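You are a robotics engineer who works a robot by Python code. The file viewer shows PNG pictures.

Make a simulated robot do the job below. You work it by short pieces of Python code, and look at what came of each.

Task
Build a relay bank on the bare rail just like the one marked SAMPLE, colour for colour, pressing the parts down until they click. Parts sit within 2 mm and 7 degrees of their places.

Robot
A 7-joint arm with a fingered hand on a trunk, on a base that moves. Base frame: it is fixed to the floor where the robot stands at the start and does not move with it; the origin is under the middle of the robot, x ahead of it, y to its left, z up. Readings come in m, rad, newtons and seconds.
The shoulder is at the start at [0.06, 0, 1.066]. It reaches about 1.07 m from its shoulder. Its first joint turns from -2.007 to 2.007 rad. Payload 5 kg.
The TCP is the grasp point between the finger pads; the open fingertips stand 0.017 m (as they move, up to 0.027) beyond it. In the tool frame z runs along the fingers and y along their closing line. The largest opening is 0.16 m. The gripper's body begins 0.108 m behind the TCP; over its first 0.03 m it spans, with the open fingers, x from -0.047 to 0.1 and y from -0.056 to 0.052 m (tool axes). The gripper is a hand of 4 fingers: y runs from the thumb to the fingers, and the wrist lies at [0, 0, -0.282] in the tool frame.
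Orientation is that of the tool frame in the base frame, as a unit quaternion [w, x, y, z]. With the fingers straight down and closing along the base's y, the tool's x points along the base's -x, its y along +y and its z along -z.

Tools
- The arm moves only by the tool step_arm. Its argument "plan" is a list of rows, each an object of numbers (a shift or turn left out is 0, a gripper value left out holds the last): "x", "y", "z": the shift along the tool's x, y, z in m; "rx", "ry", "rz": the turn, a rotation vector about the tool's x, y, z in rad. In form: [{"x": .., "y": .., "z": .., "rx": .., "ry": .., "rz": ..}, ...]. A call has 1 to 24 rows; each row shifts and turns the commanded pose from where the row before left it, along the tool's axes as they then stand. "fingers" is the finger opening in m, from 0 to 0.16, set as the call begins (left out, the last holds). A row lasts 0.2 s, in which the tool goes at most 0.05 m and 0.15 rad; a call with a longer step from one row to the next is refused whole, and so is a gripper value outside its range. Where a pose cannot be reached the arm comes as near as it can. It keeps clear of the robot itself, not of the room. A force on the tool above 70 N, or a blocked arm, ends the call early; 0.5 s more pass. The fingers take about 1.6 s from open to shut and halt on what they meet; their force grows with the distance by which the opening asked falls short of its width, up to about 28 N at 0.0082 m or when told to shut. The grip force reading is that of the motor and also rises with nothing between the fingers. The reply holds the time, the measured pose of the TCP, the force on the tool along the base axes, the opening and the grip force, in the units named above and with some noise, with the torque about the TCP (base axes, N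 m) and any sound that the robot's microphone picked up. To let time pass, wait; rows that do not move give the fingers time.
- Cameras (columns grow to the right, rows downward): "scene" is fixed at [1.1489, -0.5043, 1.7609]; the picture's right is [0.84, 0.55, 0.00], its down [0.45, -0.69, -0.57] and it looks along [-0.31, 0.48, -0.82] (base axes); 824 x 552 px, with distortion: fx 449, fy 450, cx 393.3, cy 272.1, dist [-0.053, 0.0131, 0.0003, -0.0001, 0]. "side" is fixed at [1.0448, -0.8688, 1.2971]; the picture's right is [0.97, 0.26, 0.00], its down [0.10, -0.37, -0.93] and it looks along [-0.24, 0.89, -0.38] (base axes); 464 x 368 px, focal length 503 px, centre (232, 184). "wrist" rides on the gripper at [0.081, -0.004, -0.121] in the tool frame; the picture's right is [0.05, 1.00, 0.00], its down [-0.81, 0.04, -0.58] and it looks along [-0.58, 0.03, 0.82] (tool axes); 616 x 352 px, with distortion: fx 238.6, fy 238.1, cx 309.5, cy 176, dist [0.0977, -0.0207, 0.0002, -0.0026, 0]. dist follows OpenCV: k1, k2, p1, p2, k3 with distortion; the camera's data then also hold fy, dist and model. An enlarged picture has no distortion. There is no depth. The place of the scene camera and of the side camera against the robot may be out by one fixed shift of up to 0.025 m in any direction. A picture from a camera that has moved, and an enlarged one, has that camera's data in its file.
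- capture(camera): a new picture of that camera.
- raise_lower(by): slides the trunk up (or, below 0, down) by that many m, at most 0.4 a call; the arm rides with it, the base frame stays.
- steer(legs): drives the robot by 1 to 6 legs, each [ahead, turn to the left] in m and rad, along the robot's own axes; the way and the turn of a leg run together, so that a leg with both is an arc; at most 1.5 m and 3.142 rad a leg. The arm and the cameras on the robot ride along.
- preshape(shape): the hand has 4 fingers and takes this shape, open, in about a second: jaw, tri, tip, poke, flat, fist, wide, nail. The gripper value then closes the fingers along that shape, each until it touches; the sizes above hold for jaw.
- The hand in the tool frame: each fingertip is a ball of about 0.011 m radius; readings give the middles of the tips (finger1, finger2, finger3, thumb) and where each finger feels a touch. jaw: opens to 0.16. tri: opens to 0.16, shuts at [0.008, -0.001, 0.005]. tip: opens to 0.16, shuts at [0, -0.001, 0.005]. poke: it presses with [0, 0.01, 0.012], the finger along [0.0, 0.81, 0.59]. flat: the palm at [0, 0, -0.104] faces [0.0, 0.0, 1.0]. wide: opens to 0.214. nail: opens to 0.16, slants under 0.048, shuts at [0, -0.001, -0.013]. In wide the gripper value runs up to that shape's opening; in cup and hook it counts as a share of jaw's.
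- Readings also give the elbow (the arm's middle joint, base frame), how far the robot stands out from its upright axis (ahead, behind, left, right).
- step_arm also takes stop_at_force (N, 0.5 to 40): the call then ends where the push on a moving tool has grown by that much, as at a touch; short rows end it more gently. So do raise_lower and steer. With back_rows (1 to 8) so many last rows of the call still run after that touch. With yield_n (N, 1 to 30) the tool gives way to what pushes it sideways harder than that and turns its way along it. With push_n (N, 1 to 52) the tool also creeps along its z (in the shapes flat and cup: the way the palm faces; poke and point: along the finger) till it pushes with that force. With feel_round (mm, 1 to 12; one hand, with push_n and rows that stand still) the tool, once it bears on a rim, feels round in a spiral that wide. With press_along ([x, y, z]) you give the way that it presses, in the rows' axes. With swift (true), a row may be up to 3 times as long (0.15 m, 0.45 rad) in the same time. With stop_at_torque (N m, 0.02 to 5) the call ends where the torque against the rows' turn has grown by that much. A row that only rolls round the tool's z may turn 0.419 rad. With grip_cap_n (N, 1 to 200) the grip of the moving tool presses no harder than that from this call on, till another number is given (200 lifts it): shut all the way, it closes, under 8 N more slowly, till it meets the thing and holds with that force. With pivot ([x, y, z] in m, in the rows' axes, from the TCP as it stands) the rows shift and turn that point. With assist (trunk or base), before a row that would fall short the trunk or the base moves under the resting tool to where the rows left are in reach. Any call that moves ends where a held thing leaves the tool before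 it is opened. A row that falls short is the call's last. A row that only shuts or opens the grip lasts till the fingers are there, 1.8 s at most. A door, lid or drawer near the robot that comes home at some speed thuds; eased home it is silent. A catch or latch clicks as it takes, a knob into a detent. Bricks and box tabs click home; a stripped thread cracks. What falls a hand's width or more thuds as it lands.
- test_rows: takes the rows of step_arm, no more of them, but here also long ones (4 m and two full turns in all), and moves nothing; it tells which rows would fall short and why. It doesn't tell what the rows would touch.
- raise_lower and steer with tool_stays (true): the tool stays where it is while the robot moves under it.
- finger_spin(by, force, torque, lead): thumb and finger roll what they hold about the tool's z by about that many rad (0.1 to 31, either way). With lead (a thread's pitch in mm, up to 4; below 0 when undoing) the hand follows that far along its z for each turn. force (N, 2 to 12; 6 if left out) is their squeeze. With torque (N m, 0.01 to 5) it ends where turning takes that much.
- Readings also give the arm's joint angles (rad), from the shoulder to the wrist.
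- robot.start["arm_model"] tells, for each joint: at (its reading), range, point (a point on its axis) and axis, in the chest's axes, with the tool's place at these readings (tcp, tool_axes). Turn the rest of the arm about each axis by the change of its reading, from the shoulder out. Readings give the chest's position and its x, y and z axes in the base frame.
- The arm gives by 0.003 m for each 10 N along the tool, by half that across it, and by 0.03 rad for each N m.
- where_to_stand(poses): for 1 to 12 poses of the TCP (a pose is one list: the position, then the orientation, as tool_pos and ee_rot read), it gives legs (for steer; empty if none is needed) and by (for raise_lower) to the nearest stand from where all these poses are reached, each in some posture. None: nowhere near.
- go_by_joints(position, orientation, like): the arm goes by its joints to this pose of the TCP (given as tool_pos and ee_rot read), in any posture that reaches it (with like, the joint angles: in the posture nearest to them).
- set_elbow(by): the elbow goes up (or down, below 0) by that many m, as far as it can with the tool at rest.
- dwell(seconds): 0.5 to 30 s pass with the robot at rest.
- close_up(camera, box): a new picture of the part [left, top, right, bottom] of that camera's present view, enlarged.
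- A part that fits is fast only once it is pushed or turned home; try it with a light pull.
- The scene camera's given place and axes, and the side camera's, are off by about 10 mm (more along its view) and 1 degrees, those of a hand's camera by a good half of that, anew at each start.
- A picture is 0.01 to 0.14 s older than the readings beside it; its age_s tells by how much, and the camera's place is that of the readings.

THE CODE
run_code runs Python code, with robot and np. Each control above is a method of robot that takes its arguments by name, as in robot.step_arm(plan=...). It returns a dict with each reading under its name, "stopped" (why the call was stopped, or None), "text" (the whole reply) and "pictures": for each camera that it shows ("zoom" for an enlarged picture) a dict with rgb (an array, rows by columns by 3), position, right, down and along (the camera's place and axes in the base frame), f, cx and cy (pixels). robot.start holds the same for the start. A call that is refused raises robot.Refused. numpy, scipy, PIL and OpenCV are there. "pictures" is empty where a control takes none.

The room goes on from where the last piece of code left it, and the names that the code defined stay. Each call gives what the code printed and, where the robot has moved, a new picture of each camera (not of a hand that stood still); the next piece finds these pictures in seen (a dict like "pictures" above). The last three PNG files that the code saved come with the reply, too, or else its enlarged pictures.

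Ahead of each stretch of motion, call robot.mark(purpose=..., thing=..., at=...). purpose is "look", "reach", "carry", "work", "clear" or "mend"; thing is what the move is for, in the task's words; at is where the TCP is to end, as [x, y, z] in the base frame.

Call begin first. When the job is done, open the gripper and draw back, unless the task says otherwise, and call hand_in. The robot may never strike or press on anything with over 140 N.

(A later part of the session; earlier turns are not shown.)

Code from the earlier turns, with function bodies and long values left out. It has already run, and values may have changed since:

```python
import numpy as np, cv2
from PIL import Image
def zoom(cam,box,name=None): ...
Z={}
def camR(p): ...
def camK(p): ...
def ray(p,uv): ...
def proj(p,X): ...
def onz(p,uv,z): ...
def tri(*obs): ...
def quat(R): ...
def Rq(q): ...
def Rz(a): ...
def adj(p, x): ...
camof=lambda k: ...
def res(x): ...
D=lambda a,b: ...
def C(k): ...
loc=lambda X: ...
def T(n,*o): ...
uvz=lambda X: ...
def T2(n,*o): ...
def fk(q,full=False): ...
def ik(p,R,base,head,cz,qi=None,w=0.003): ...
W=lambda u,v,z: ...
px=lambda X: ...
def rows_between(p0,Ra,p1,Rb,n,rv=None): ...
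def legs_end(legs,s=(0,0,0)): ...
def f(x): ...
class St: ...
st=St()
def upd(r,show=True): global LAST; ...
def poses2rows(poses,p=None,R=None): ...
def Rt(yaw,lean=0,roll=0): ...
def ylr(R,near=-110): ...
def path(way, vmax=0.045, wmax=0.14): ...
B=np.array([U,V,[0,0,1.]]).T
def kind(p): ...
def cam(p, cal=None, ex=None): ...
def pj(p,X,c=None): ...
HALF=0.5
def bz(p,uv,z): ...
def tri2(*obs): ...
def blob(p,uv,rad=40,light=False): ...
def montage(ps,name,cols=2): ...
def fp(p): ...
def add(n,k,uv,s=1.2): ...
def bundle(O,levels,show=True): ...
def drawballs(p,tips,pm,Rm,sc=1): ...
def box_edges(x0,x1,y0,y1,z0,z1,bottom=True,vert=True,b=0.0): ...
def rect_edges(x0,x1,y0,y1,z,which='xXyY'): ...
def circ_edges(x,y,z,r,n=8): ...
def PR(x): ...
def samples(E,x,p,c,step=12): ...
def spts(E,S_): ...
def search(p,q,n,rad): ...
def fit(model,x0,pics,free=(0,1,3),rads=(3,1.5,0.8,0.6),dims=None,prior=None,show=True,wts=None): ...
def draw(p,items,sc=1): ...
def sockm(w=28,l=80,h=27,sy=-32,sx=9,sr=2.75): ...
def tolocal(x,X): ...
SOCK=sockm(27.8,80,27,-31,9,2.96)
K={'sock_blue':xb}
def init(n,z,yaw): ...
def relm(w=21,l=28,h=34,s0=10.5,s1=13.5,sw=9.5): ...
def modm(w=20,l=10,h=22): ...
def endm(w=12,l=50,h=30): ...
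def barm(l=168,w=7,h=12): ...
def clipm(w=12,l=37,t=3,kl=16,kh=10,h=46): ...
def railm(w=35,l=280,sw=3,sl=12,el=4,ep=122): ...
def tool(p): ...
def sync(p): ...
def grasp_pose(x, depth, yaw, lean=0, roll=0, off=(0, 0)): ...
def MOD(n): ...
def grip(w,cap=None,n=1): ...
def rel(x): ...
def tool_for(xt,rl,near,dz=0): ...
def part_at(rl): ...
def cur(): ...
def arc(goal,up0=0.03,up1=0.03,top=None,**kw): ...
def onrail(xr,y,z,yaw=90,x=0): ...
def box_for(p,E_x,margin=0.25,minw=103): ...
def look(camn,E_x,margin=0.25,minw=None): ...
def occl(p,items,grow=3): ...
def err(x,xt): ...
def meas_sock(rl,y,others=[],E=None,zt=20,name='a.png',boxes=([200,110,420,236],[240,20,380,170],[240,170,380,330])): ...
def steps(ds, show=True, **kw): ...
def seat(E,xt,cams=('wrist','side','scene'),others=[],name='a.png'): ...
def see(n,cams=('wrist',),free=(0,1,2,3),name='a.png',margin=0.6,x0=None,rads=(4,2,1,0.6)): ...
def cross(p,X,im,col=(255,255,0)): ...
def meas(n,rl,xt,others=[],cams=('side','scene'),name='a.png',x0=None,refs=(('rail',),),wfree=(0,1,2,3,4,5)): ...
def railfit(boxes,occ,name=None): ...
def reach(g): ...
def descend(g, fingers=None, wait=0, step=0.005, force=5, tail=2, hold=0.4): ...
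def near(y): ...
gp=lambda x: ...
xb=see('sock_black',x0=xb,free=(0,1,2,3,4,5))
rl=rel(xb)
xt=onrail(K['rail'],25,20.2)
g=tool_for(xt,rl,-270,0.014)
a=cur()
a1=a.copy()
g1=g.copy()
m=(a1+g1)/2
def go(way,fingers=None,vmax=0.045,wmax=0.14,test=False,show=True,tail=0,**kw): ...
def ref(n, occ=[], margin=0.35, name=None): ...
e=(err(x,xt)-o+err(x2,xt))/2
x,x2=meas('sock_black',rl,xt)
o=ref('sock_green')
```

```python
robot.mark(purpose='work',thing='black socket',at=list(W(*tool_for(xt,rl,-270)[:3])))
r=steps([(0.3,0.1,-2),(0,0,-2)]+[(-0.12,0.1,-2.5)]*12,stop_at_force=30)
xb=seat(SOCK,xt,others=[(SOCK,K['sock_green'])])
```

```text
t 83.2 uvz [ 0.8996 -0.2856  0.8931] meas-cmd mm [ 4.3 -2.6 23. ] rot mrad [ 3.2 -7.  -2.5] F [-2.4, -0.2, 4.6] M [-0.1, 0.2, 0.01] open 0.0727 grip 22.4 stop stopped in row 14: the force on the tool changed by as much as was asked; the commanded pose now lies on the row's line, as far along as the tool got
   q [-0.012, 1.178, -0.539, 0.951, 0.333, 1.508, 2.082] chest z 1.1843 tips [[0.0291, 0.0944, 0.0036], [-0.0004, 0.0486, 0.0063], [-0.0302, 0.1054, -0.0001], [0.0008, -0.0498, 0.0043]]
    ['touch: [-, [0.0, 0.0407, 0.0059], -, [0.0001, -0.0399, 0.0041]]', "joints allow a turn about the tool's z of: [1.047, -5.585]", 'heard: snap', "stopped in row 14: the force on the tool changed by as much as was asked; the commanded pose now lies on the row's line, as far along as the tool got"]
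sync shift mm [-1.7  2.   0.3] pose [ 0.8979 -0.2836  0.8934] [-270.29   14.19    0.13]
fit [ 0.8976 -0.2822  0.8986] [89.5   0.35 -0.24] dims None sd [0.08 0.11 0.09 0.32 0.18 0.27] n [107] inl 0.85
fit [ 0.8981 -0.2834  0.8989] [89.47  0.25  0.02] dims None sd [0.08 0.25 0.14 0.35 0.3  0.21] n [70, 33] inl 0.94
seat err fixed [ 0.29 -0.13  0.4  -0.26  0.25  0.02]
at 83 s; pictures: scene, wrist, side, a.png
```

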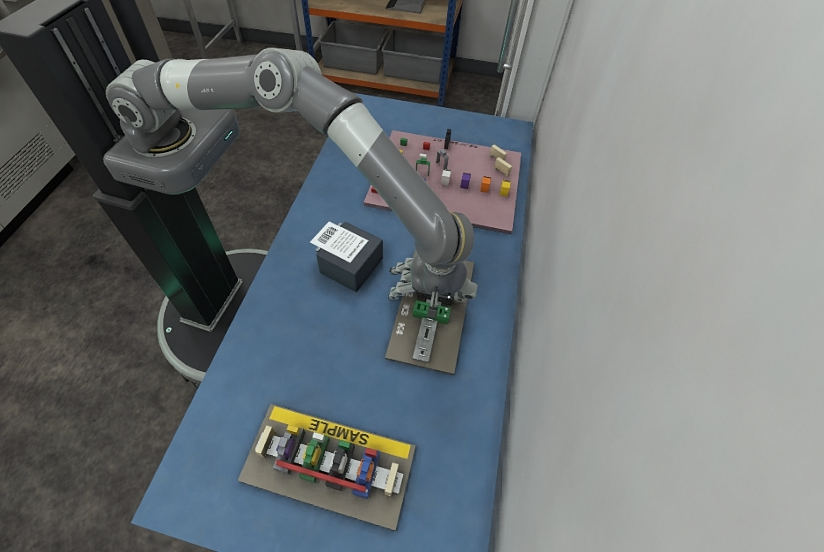

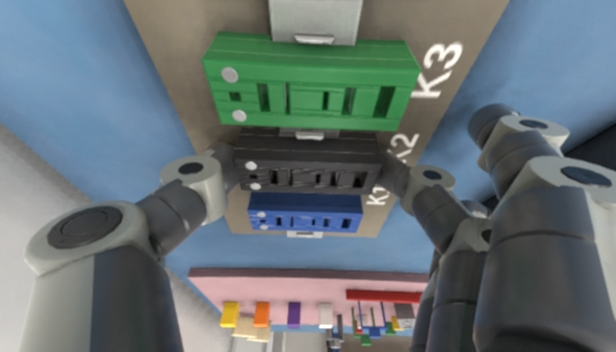

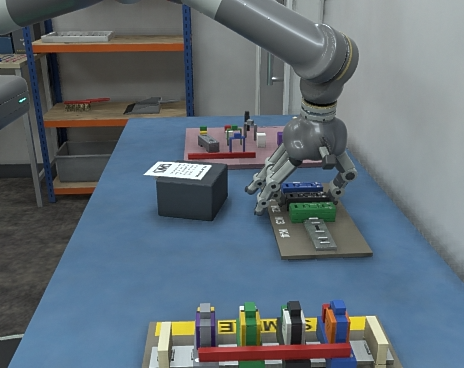

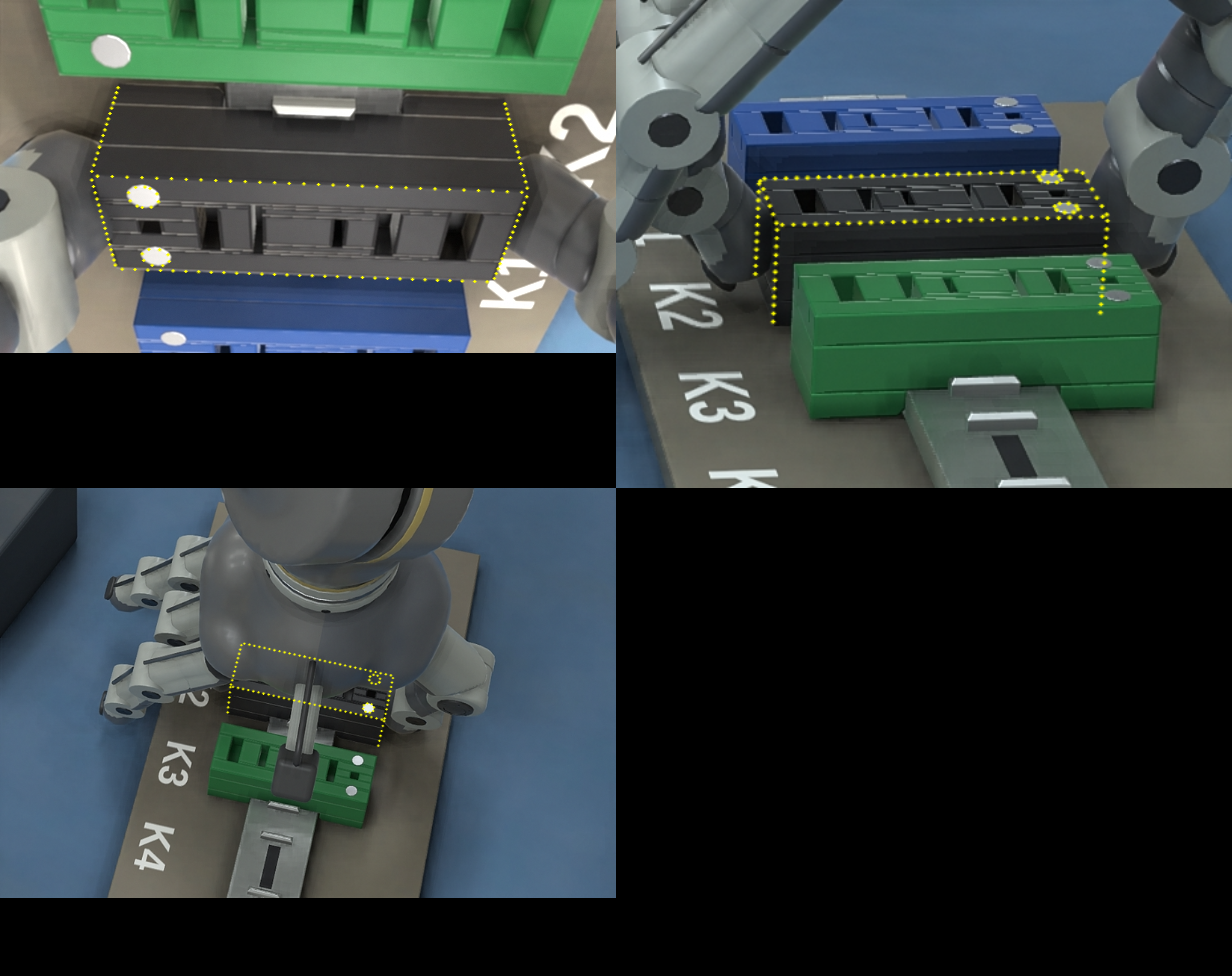

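```python
r=steps([(0,0,2)]*3+[(0,0,0)]*2)
xb=seat(SOCK,xt,others=[(SOCK,K['sock_green'])],cams=('side','scene'));K['sock_black']=xb;K['sock_black'][3:]=[K['rail'][3]+90,0,0]
Z['hand5']=zoom('side',[235,100,370,225]);Z['hand5s']=zoom('scene',[375,235,490,320])
f0=robot.capture(camera='wrist')['pictures']['wrist'];sync(f0);H5=(st.p.copy(),st.R.copy())
Image.fromarray(cv2.resize(Z['hand5']['rgb'],None,fx=2,fy=2,interpolation=cv2.INTER_CUBIC)).save('a.png')
Image.fromarray(Z['hand5s']['rgb']).save('b.png')
def intool(p,uv,pose,x):
    M,o=cam(p);d=M.T@np.array([(uv[0]+HALF-p['cx'])/p['f'],(uv[1]+HALF-p['cy'])/p['f'],1]);o=pose[1].T@(B@o-pose[0]);d=pose[1].T@(B@d)
    return np.round((o+d*(x-o[0])/d[0])*1000,1)
H3=tool(Z['w3_full'])
for n,uv,x_ in [('sp MCP',(262,163),-.03),('sp PIP',(335,233),-.042),('sp DIP',(376,283),-.041),('sp tip',(397,310),-.03),('f PIP',(302,237),-.012),('f DIP',(301,298),-.011),('f tip',(281,330),0),('t base',(135,155),0),('t J2',(70,235),-.0135),('t J3',(84,299),-.013),('t tip',(85,333),0),('t J2 edge',(47,235),-.0135),('t J3 edge',(64,299),-.013),('sp PIP edge',(354,233),-.042),('sp DIP edge',(393,283),-.041)]:
    print(n,intool(Z['hand3'],uv,H3,x_))
```

```text
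t 84.2 uvz [ 0.8996 -0.2854  0.8937] meas-cmd mm [ 1.7 -1.8 -5.7] rot mrad [-2.3  0.  -1.4] F [0.0, -0.8, -5.0] M [-0.01, 0.08, -0.01] open 0.0728 grip 23.8 stop None
   q [-0.016, 1.171, -0.539, 0.963, 0.335, 1.503, 2.08] chest z 1.1864 tips [[0.0291, 0.0944, 0.0036], [-0.0002, 0.0466, 0.0064], [-0.0302, 0.1054, -0.0001], [0.0008, -0.0498, 0.0043]]
    ['mean force: [0.06, -0.78, -5.5]', 'touch: [-, [-0.0006, 0.0397, 0.0065], -, [-0.0005, -0.0407, 0.004]]', "joints allow a turn about the tool's z of: [1.222, -5.585]"]
fit [ 0.8981 -0.2835  0.8989] [89.49  0.16  0.01] dims None sd [0.08 0.24 0.14 0.35 0.3  0.21] n [71, 36] inl 0.93
seat err fixed [ 0.32 -0.2   0.44 -0.24  0.16  0.01]
sync shift mm [-0.2 -0.1 -5.4] pose [ 0.8977 -0.2837  0.894 ] [-270.22   14.05    0.07]
sp MCP [ -30.    35.8 -106.6]
sp PIP [-42.   79.7 -66.7]
sp DIP [-41.  107.9 -35.3]
sp tip [-30.  126.3 -14.9]
f PIP [-12.   68.2 -57.3]
f DIP [-11.   70.8 -18.2]
f tip [ 0.  62.6  5.8]
t base [   0.   -35.3 -106.6]
t J2 [-13.5 -75.5 -61.2]
t J3 [-13.  -66.  -20.7]
t tip [  0.  -63.1   5.3]
t J2 edge [-13.5 -89.6 -61.4]
t J3 edge [-13.  -78.4 -20.9]
sp PIP edge [-42.   91.2 -66.5]
sp DIP edge [-41.  118.3 -35.1]
at 84 s; pictures: scene, wrist, side, a.png, b.png
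```

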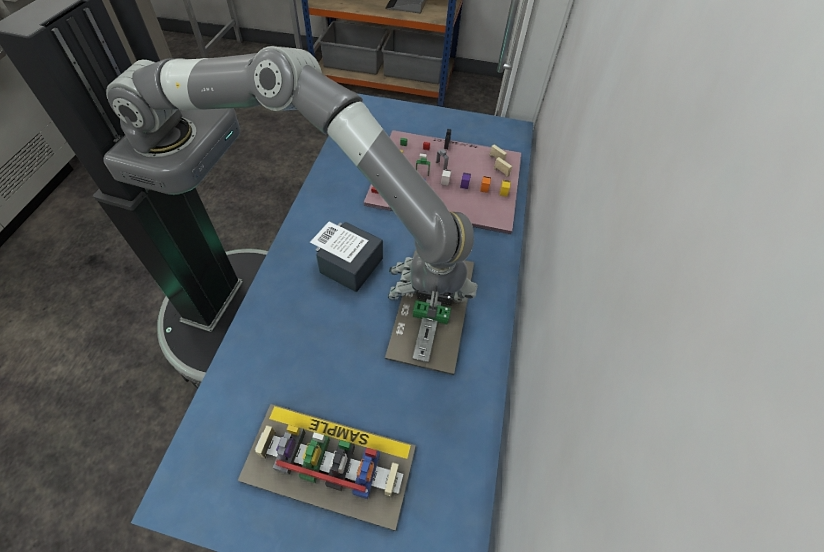

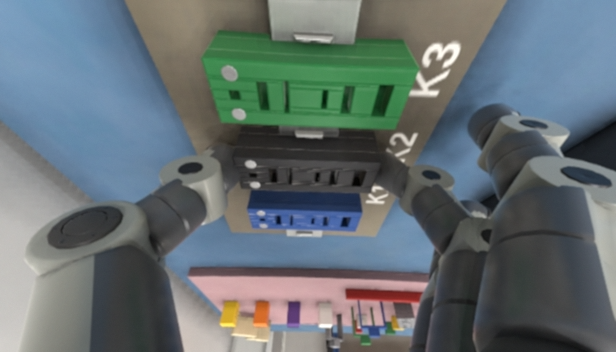

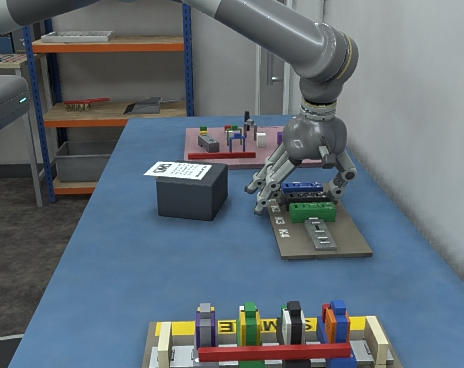

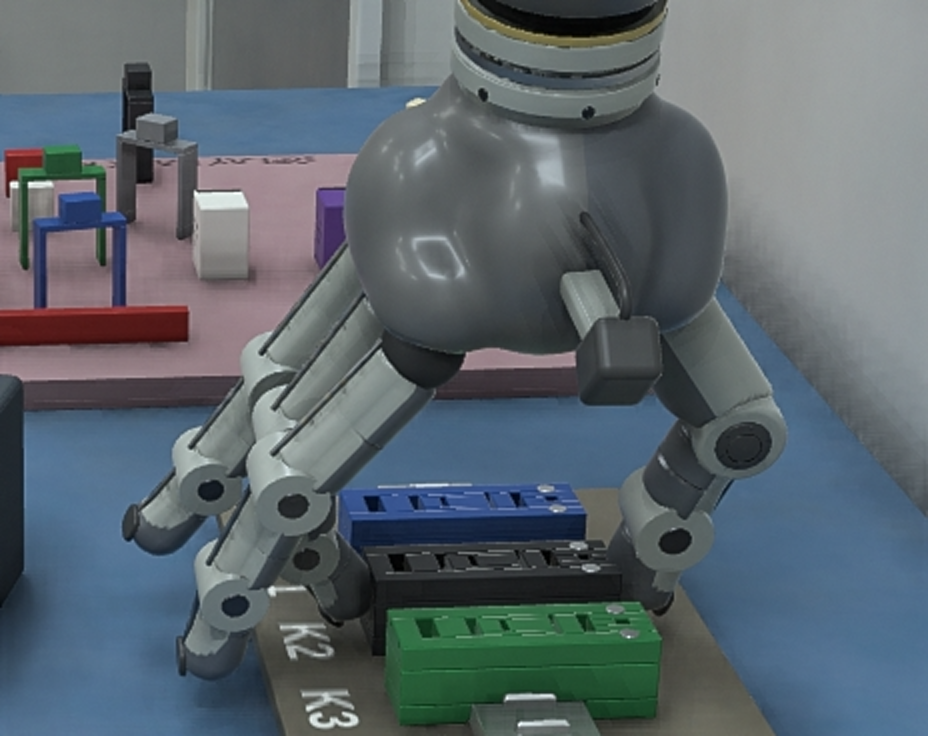

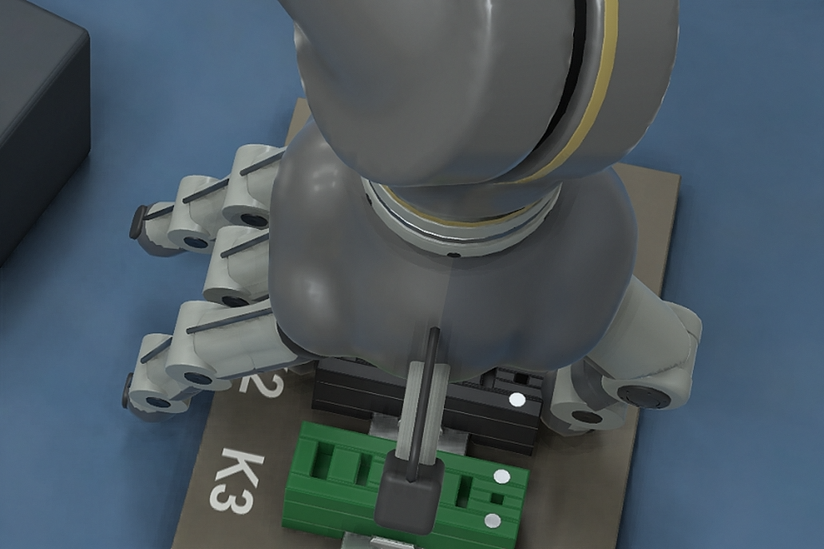

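```python
for n,uv,x_ in [('sp PIP',(147,252.5),.042),('sp DIP',(117.5,303),.041),('t J2',(371,222),.0135),('t J3',(338,270),.013),('f DIP',(154,279),.011)]: print(n,intool(Z['hand5'],uv,H5,x_))
FY=[11,22,47,61,94,125];FP=[(48,-47),(53,-49),(63,-54),(68,-57),(74,-61),(79.7,-66.7)];FD=[(33,-10),(42,-11),(61,-15),(70.8,-18.2),(91,-24),(107.9,-35.3)];FZ=[6,6,6,6,4,-14.3]
TY=[13,24,50,63,94];TP=[(60,-51),(65,-53),(73,-59),(75.5,-61),(80,-65)];TD=[(33,-14),(41,-17),(59,-20),(66,-20.7),(89,-23)]
def ip(y,Y,Pp): return np.array([np.interp(y,Y,[p[0] for p in Pp]),np.interp(y,Y,[p[1] for p in Pp])])
def hand_spheres(op,spare):
    S=[];yf=op*500+10.5
    def chain(x,pts,rs,tag):
        for (a,b),ra,rb in zip(zip(pts[:-1],pts[1:]),rs[:-1],rs[1:]):
            for s in np.linspace(0,1,7): q=np.array(a)+(np.array(b)-np.array(a))*s;S.append((x,q[0],q[1],ra+(rb-ra)*s,tag))
    for x,y,tag in ((30,spare or yf,'f1'),(0,yf,'f2'),(-30,spare or yf,'f3')):
        d=ip(y,FY,FD);t=np.array([y,np.interp(y,FY,FZ)]);chain(x,[(36,-106.6),ip(y,FY,FP),d,t],[13,13.5,12.5,10.5],tag)
        e=(t-d)/np.linalg.norm(t-d);nn=np.array([e[1],-e[0]]);q=t+e*8+nn*8.5
        for dx in (-4,4): S.append((x+dx,q[0],q[1],1.5,tag+'n'))
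    y=op*500+12.5;d=ip(y,TY,TD);t=np.array([y,4.]);f=np.array([-1,1])
    chain(0,[np.array((35,-106.6))*f,ip(y,TY,TP)*f,d*f,t*f],[15,16,14.5,12],'t');e=(t-d)/np.linalg.norm(t-d);nn=np.array([e[1],-e[0]]);q=(t+e*10+nn*10)*f
    for dx in (-5,5): S.append((dx,q[0],q[1],1.5,'tn'))
    S+=[(88,-4,-128,20,'cam'),(0,0,-150,58,'palm')]
    return np.array([s[:3] for s in S])/1000,np.array([s[3] for s in S])/1000,[s[4] for s in S]
BOX=dict(sock=[(14,40,-27,0)],rel=[(11,14,-33,0)],mod=[(10,5,-22,0)],end1=[(6.3,24.7,-37,0)],end2=[(6.3,24.7,-37,0)],bar=[(83,4.2,-13.5,0)],clip=[(6,19,-44,0),(6,8,0,10)],rail=[(17.5,140,-8,0),(8,132,0,4),(75,150,-14,-8)])
bx=np.array([bz(Z['box'],uv,0.934) for uv in [(441,420),(625,195),(384,78),(194,285)]]);print(bx)
ctr=bx.mean(0);dd=bx[1]-bx[0];FIX={'box':(np.r_[ctr,np.degrees(np.arctan2(dd[1],dd[0]))-90,0,0],[(np.linalg.norm(bx[1]-bx[2])*500+3,np.linalg.norm(dd)*500+3,-80,4)]),
 'foam':(np.array([0.856,0.123,0.8738,0,0,0]),[(200,160,-12,0)]),'wall':(np.array([1.185,0,2,0,0,0]),[(100,2000,-2000,0)]),'table':(np.array([0.77,0,0.863,0,0,0]),[(320,900,-50,0)])}
def clear(g,op,spare,skip=(),top=4,extra={}):
    X,r,tg=hand_spheres(op,spare);X=X@(B.T@Rt(*g[3:])).T+np.array(g[:3]);out=[]
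    items={n:(K[n],BOX[n.split('_')[0]]) for n in K};items.update(FIX);items.update(extra)
    for n,(x,bs) in items.items():
        if n in skip: continue
        L=(X-np.array(x[:3]))@PR(x)*1000;d=np.min([np.linalg.norm(np.maximum(0,np.c_[abs(L[:,0])-a,abs(L[:,1])-b,np.maximum(z0-L[:,2],L[:,2]-z1)]),axis=1) for a,b,z0,z1 in bs],0)-r*1000
        i=d.argmin();out.append((round(float(d[i]),1),n,tg[i]))
    return sorted(out)[:top]
K['clip_black']=np.array([0.8337,0.2545,0.918,0,0,0])
xs=K['sock_grey']
for lean,roll,dep in [(0,0,.008),(-10,0,.007),(-10,-3,.007),(-15,-4,.007),(-20,-4,.007),(-25,-4,.007)]:
    g=grasp_pose(xs,dep,xs[3]-180,lean,roll)
    print(lean,roll,'\n  open',clear(g,.096,125,['sock_grey']),'\n  shut',clear(g,.078,110,['sock_grey']),'\n  shut',clear(g,.078,94,['sock_grey']))
```

```text
sp PIP [ 42.   72.3 -61.1]
sp DIP [ 41.   88.1 -22.2]
t J2 [ 13.5 -71.7 -58.6]
t J3 [ 13.  -56.2 -21.3]
f DIP [ 11.   61.2 -16.8]
[[ 0.715  -0.3106  0.934 ]
 [ 0.7513 -0.198   0.934 ]
 [ 0.6497 -0.1657  0.934 ]
 [ 0.6135 -0.2761  0.934 ]]
0 0 
  open [(5.0, 'mod_yellow', 't'), (5.5, 'foam', 'f2n'), (10.2, 'bar', 'f2'), (16.2, 'clip_blue', 'f1')] 
  shut [(5.0, 'foam', 'f2n'), (6.5, 'bar', 'f1'), (9.2, 'clip_blue', 'f1'), (11.4, 'mod_yellow', 't')] 
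  shut [(-4.8, 'bar', 'f1'), (2.2, 'clip_blue', 'f1'), (5.0, 'foam', 'f2n'), (11.4, 'mod_yellow', 't')]
-10 0 
  open [(5.6, 'mod_yellow', 't'), (6.0, 'foam', 'f2n'), (10.3, 'bar', 'f2'), (16.8, 'table', 'f2n')] 
  shut [(5.5, 'foam', 'f2n'), (12.4, 'bar', 'f1'), (12.4, 'mod_yellow', 't'), (16.1, 'clip_blue', 'f1')] 
  shut [(1.4, 'bar', 'f1'), (5.0, 'foam', 'f3'), (6.7, 'clip_blue', 'f1'), (12.4, 'mod_yellow', 't')]
-10 -3 
  open [(3.6, 'foam', 'tn'), (4.4, 'mod_yellow', 't'), (11.9, 'bar', 'f2'), (14.4, 'table', 'tn')] 
  shut [(3.0, 'foam', 'tn'), (10.7, 'mod_yellow', 't'), (13.8, 'table', 'tn'), (17.4, 'clip_blue', 'f1')] 
  shut [(3.0, 'foam', 'tn'), (5.1, 'bar', 'f3'), (6.4, 'clip_blue', 'f1'), (10.7, 'mod_yellow', 't')]
-15 -4 
  open [(2.3, 'foam', 'tn'), (4.3, 'mod_yellow', 't'), (12.2, 'bar', 'f2'), (13.1, 'table', 'tn')] 
  shut [(1.9, 'foam', 'tn'), (10.3, 'mod_yellow', 't'), (12.7, 'table', 'tn'), (18.3, 'bar', 'f2')] 
  shut [(1.9, 'foam', 'tn'), (4.7, 'bar', 'f3'), (7.4, 'clip_blue', 'f1'), (10.3, 'mod_yellow', 't')]
-20 -4 
  open [(2.3, 'foam', 'tn'), (4.4, 'mod_yellow', 't'), (11.9, 'bar', 'f2'), (13.1, 'table', 'tn')] 
  shut [(1.9, 'foam', 'tn'), (10.6, 'mod_yellow', 't'), (12.7, 'table', 'tn'), (17.8, 'bar', 'f2')] 
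  shut [(1.9, 'foam', 'tn'), (3.9, 'bar', 'f3'), (8.4, 'clip_blue', 'f1'), (10.6, 'mod_yellow', 't')]
-25 -4 
  open [(2.4, 'foam', 'tn'), (4.6, 'mod_yellow', 't'), (11.6, 'bar', 'f2'), (13.2, 'table', 'tn')] 
  shut [(2.0, 'foam', 'tn'), (10.9, 'mod_yellow', 't'), (12.8, 'table', 'tn'), (17.2, 'bar', 'f2')] 
  shut [(2.0, 'foam', 'tn'), (3.5, 'bar', 'f3'), (9.5, 'clip_blue', 'f1'), (10.9, 'mod_yellow', 't')]
at 84 s; pictures: none, as the robot has not moved
```

```python
def arcway(goal,up0=0.03,up1=0.03,top=None):
    a=cur();g=np.array(goal,float);a1=a.copy();a1[2]+=up0;g1=g.copy();g1[2]+=up1
    m=(a1+g1)/2;m[2]=max(a1[2],g1[2])+0.02 if top is None else top
    return ([a1] if up0 else [])+[m]+([g1] if up1 else [])+[g]
def pathclear(way,op,spare,skip=(),held=None):
    _,Q=path(way,0.01,0.05);best={}
    for q in Q:
        for d,n,t in clear(q,op,spare,skip,top=3): 
            if d<best.get(n,(99,))[0]: best[n]=(d,t)
    return sorted([(v[0],n,v[1]) for n,v in best.items()])[:5]
gp=lambda x:np.array(grasp_pose(x,0.0065,x[3]-180,-12,-2))
g=gp(K['sock_grey']);h=g.copy();h[2]+=0.045
way=arcway(h,0.045,0.02,0.99);print(pathclear(way,0.096,125))
robot.mark(purpose='clear',thing='black socket',at=list(st.p+[0,0,0.045]))
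r=steps([(0,0,-1),(0,0,0)],fingers=0.096,show=False)
robot.mark(purpose='reach',thing='grey socket',at=list(W(*g[:3])))
r=go(way,tail=2)
xs=see('sock_grey',('wrist','side','scene'))
```

```text
[(8.0, 'sock_black', 't'), (10.8, 'rail', 'f2n'), (18.1, 'table', 'f2n'), (22.0, 'box', 'f3n'), (26.0, 'clip_blue', 'f2n')]
t 89.5 uvz [0.7211 0.0848 0.9459] meas-cmd mm [ 3.8 -3.9  1.9] rot mrad [ 5.5 -4.   0.4] F [0.1, -0.1, -0.5] M [0.01, -0.02, 0.01] open 0.096 grip 0.0 stop None
   q [-0.712, 0.531, -0.248, 1.946, 0.028, 0.546, 1.367] chest z 1.185 tips [[0.0307, 0.1221, -0.0122], [-0.0004, 0.0583, 0.006], [-0.0302, 0.1253, -0.0145], [0.0, -0.0596, 0.0044]]
    ['mean force: [0.14, 0.11, -0.06]', "joints allow a turn about the tool's z of: [2.793, -5.236]"]
sync shift mm [ 3.2 -1.4  2.6] pose [0.7205 0.0873 0.9466] [-159.45  -12.33   -1.94]
fit [0.7172 0.0913 0.9002] [20.59  0.    0.  ] dims None sd [0.07 0.06 0.2  0.08] n [100] inl 0.89
sock_grey moved [-0.65  1.25 -0.33  0.    0.    0.  ]
at 90 s; pictures: scene, wrist, side, a.png
```

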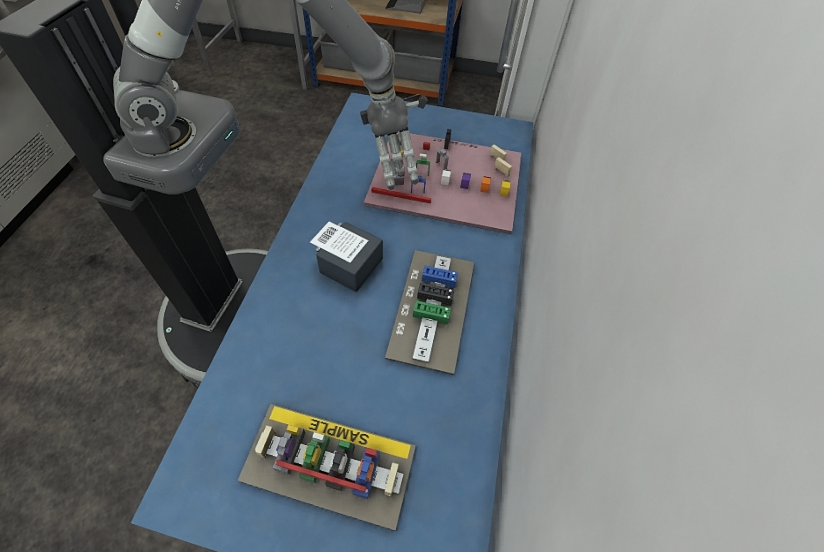

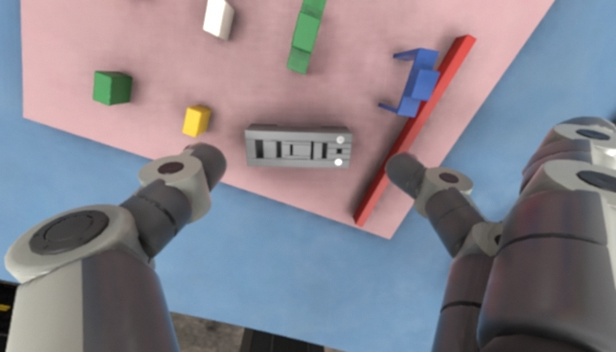

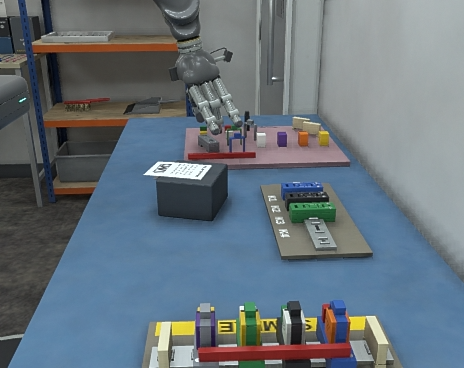

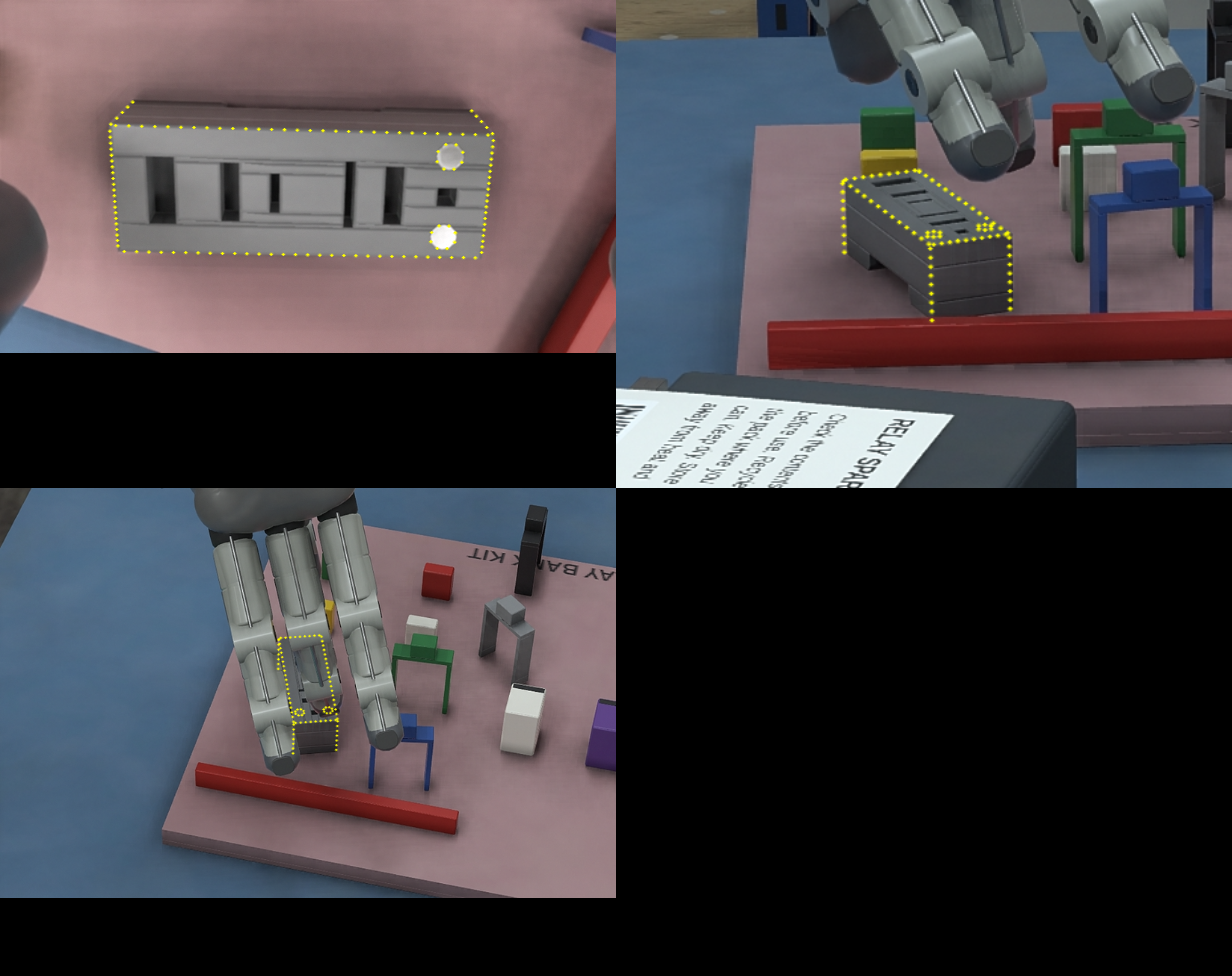

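```python
Z['w9_bar']=zoom('wrist',[340,20,500,235]);Z['w9_clipb']=zoom('wrist',[355,40,465,125]);Z['w9_clipg']=zoom('wrist',[255,0,360,80]);Z['w9_mods']=zoom('wrist',[80,0,250,145])
montage([Z[k]['rgb'] for k in ('w9_bar','w9_clipb','w9_clipg','w9_mods')],'b.png')
r=descend(gp(xs),0.093)
xs=see('sock_grey',('wrist','side'),x0=xs);print(np.round(gp(xs)-cur(),4))
```

```text
t 92.1 uvz [0.7157 0.0916 0.8982] meas-cmd mm [-0.9  1.6 -0.5] rot mrad [ 0.7  5.  -4. ] F [0.4, 0.3, -0.4] M [0.01, 0.02, 0.02] open 0.0924 grip 0.1 stop None
   q [-0.698, 0.62, -0.218, 1.951, 0.084, 0.447, 1.384] chest z 1.185 tips [[0.0301, 0.1241, -0.0151], [-0.0002, 0.0564, 0.0068], [-0.03, 0.1227, -0.0123], [0.0001, -0.059, 0.0042]]
    ['mean force: [0.45, -0.24, 0.22]', "joints allow a turn about the tool's z of: [2.618, -5.236]"]
sync shift mm [-2.4  2.1  0.2] pose [0.7142 0.0921 0.8989] [-159.47  -11.71   -1.82]
fit [0.7168 0.0911 0.9007] [20.6  0.   0. ] dims None sd [0.06 0.05 0.13 0.08] n [101] inl 0.94
sock_grey moved [-0.44 -0.2   0.42  0.01  0.    0.  ]
[ 0.0019 -0.0023  0.0002  0.0662 -0.2896 -0.1848]
at 92 s; pictures: scene, wrist, side, b.png, a.png
```

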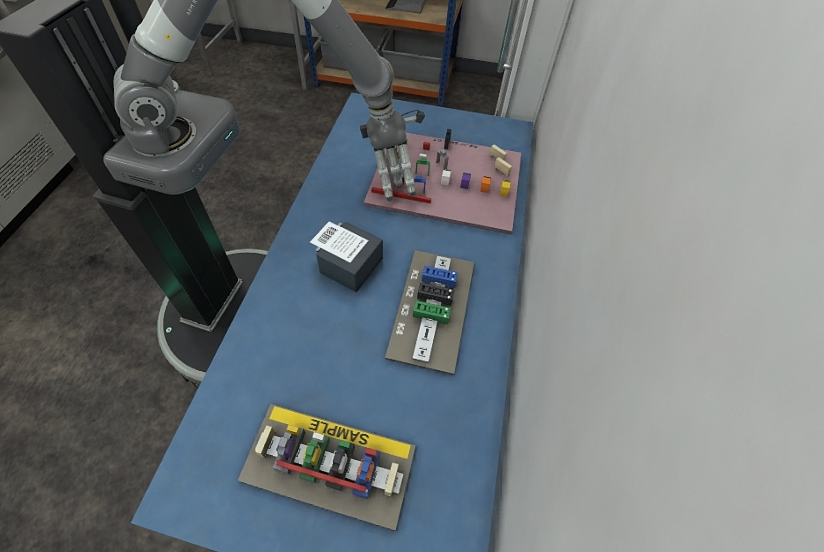

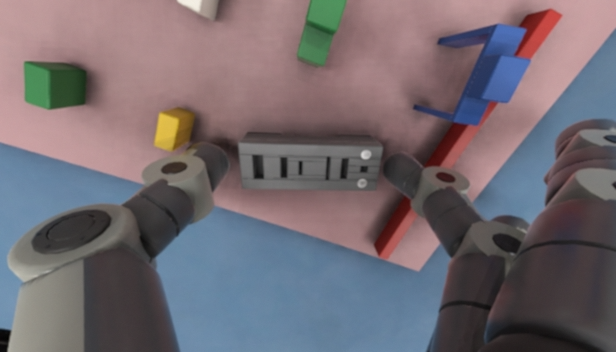

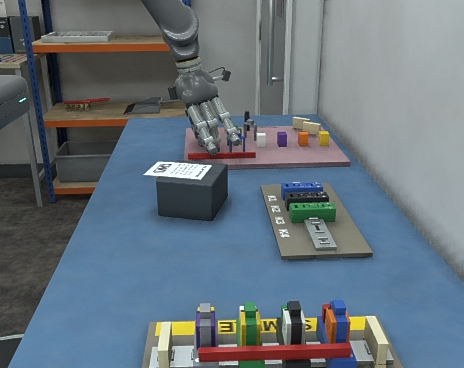

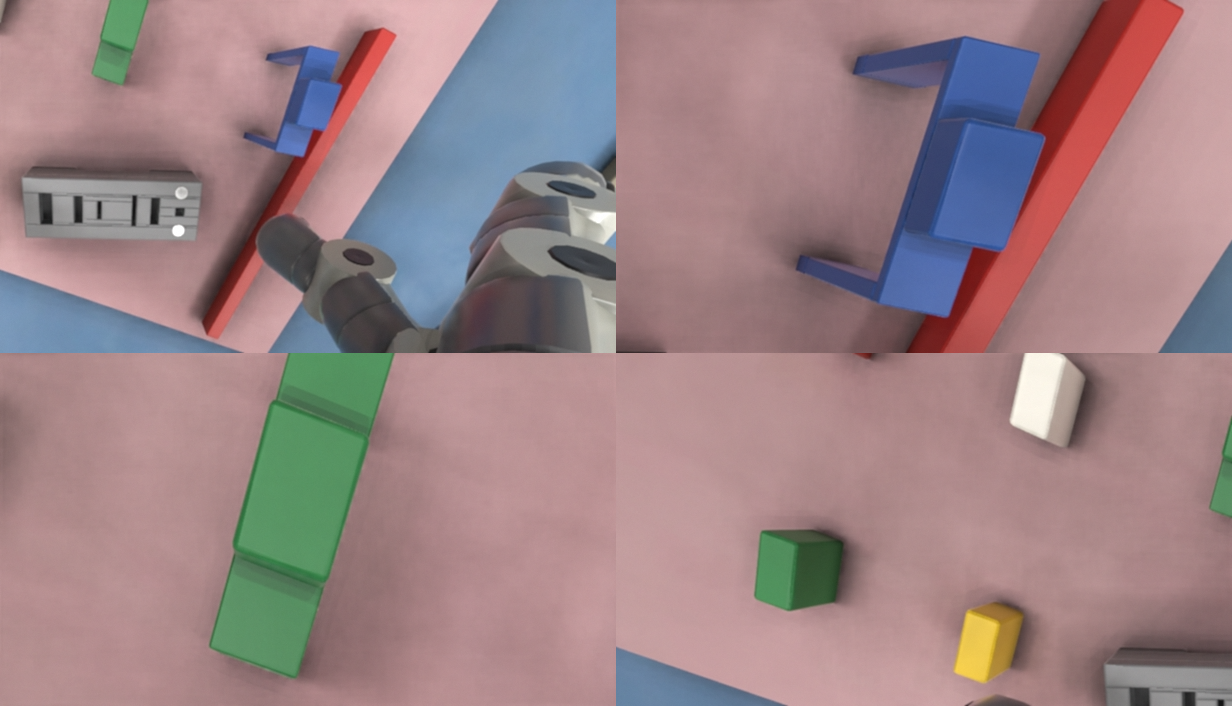

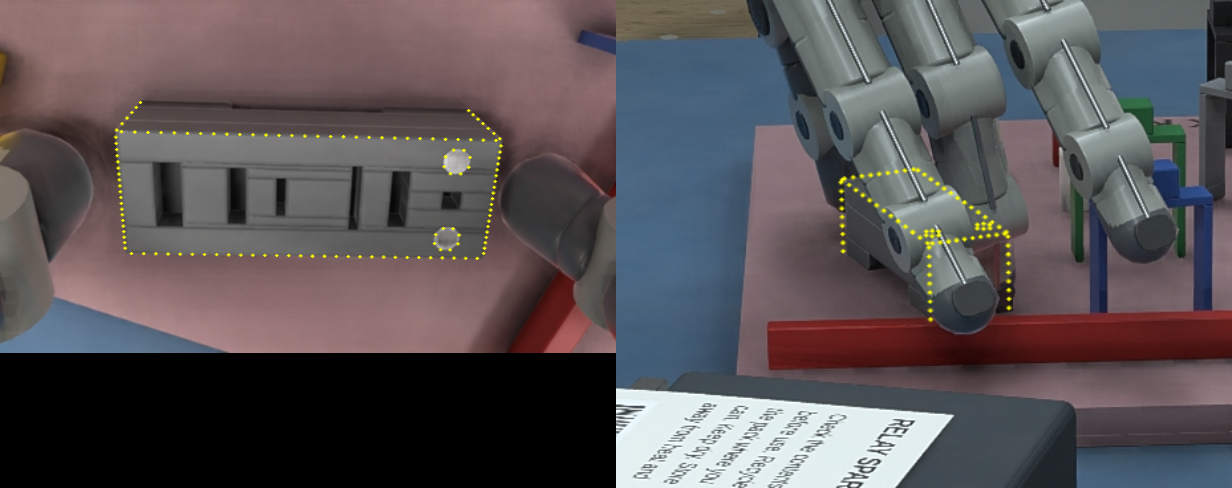

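```python
r=steps([(1.8,-2.1,0.2)],show=False)
r=grip(0.066)
xs=see('sock_grey',x0=xs,free=(0,1,2,3,4,5),name='b.png');rl=rel(xs);print(rl)
xt=onrail(K['rail'],-75,20.2);g=tool_for(xt,rl,-90,0.014);print(g,reach(g))
way=arcway(g,0.06,0.035,0.99);print(pathclear(way,0.078,94,['sock_grey']))
robot.mark(purpose='carry',thing='grey socket',at=list(W(*tool_for(xt,rl,-90)[:3])))
r=go(way,tail=5)
if not r['stopped']:
    x,x2=meas('sock_grey',rl,xt);o=ref('sock_green');print(o,'wrist',err(x,xt)-o)
```

```text
t 93.9 uvz [0.7186 0.0904 0.898 ] meas-cmd mm [ 2.6  0.4 -1.1] rot mrad [ 1.4 -0.9 -3.8] F [0.6, -0.1, 0.9] M [-0.01, -0.02, -0.02] open 0.0722 grip 25.0 stop None
   q [-0.693, 0.62, -0.216, 1.948, 0.082, 0.45, 1.379] chest z 1.1849 tips [[0.0302, 0.113, -0.0061], [-0.0005, 0.046, 0.0061], [-0.0304, 0.1133, -0.0067], [0.0004, -0.0499, 0.0039]]
    ['mean force: [-0.12, 0.17, 0.21]', 'touch: [-, [0.0006, 0.0394, 0.006], -, [0.0002, -0.0404, 0.0028]]', "joints allow a turn about the tool's z of: [2.618, -5.236]"]
sync shift mm [ 0.8 -1.  -0.7] pose [0.7168 0.089  0.8984] [-159.49  -11.77   -1.81]
fit [0.7172 0.0902 0.9   ] [20.57 -0.28 -0.14] dims None sd [0.07 0.09 0.14 0.14 0.32 0.3 ] n [97] inl 0.9
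sock_grey moved [ 0.45 -0.88 -0.68 -0.03 -0.28 -0.14]
(array([ 0.0012, -0.0009, -0.0014]), array([[ 0.9791, -0.0021,  0.2035],
       [-0.0074, -0.9996,  0.0256],
       [ 0.2034, -0.0266, -0.9787]]))
[  0.8983  -0.3842   0.9109 -90.3909 -11.7443  -1.4984] 0.7531
[(6.2, 'bar', 'f3'), (7.5, 'clip_blue', 'f1'), (9.9, 'foam', 'tn'), (16.7, 'mod_yellow', 'tn'), (20.3, 'rail', 'tn')]
t 98.0 uvz [ 0.8975 -0.3857  0.9126] meas-cmd mm [-0.8 -1.5  1.7] rot mrad [-3.4 -3.9  1.5] F [-0.4, -0.1, -1.0] M [0.0, -0.02, -0.03] open 0.0723 grip 22.8 stop None
   q [0.375, 1.176, 0.086, 0.777, -0.305, 1.48, -0.881] chest z 1.185 tips [[0.0302, 0.0995, 0.0032], [-0.0005, 0.046, 0.0061], [-0.03, 0.0945, 0.0035], [0.0004, -0.0499, 0.0039]]
    ['mean force: [0.16, -0.01, -0.68]', 'touch: [-, [0.0002, 0.0392, 0.0061], -, [-0.0006, -0.0405, 0.0035]]', "joints allow a turn about the tool's z of: [4.189, -2.269]"]
sync shift mm [-1.1 -1.6  1.2] pose [ 0.8972 -0.3858  0.9121] [-90.32 -11.53  -1.57]
fit [ 0.8963 -0.3848  0.9129] [89.65  1.09  0.02] dims None sd [0.12 0.1  0.24 0.27 0.43 0.58] n [102] inl 0.73
in hand shift mm [-0.05  0.09  0.76] err wrist(raw) [-0.98 -1.45 14.42 -0.08  1.09  0.02]
fit [ 0.897  -0.3835  0.9145] [89.63  0.71 -0.05] dims None sd [0.09 0.23 0.13 0.22 0.24 0.16] n [80, 25] inl 0.89
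err fixed [-0.27 -0.21 16.02 -0.1   0.71 -0.05]
[-0.95 -1.49 -0.77  0.24 -0.01 -2.08] wrist [-0.03  0.04 15.19 -0.32  1.1   2.1 ]
at 98 s; pictures: scene, wrist, side, b.png, a.png
```

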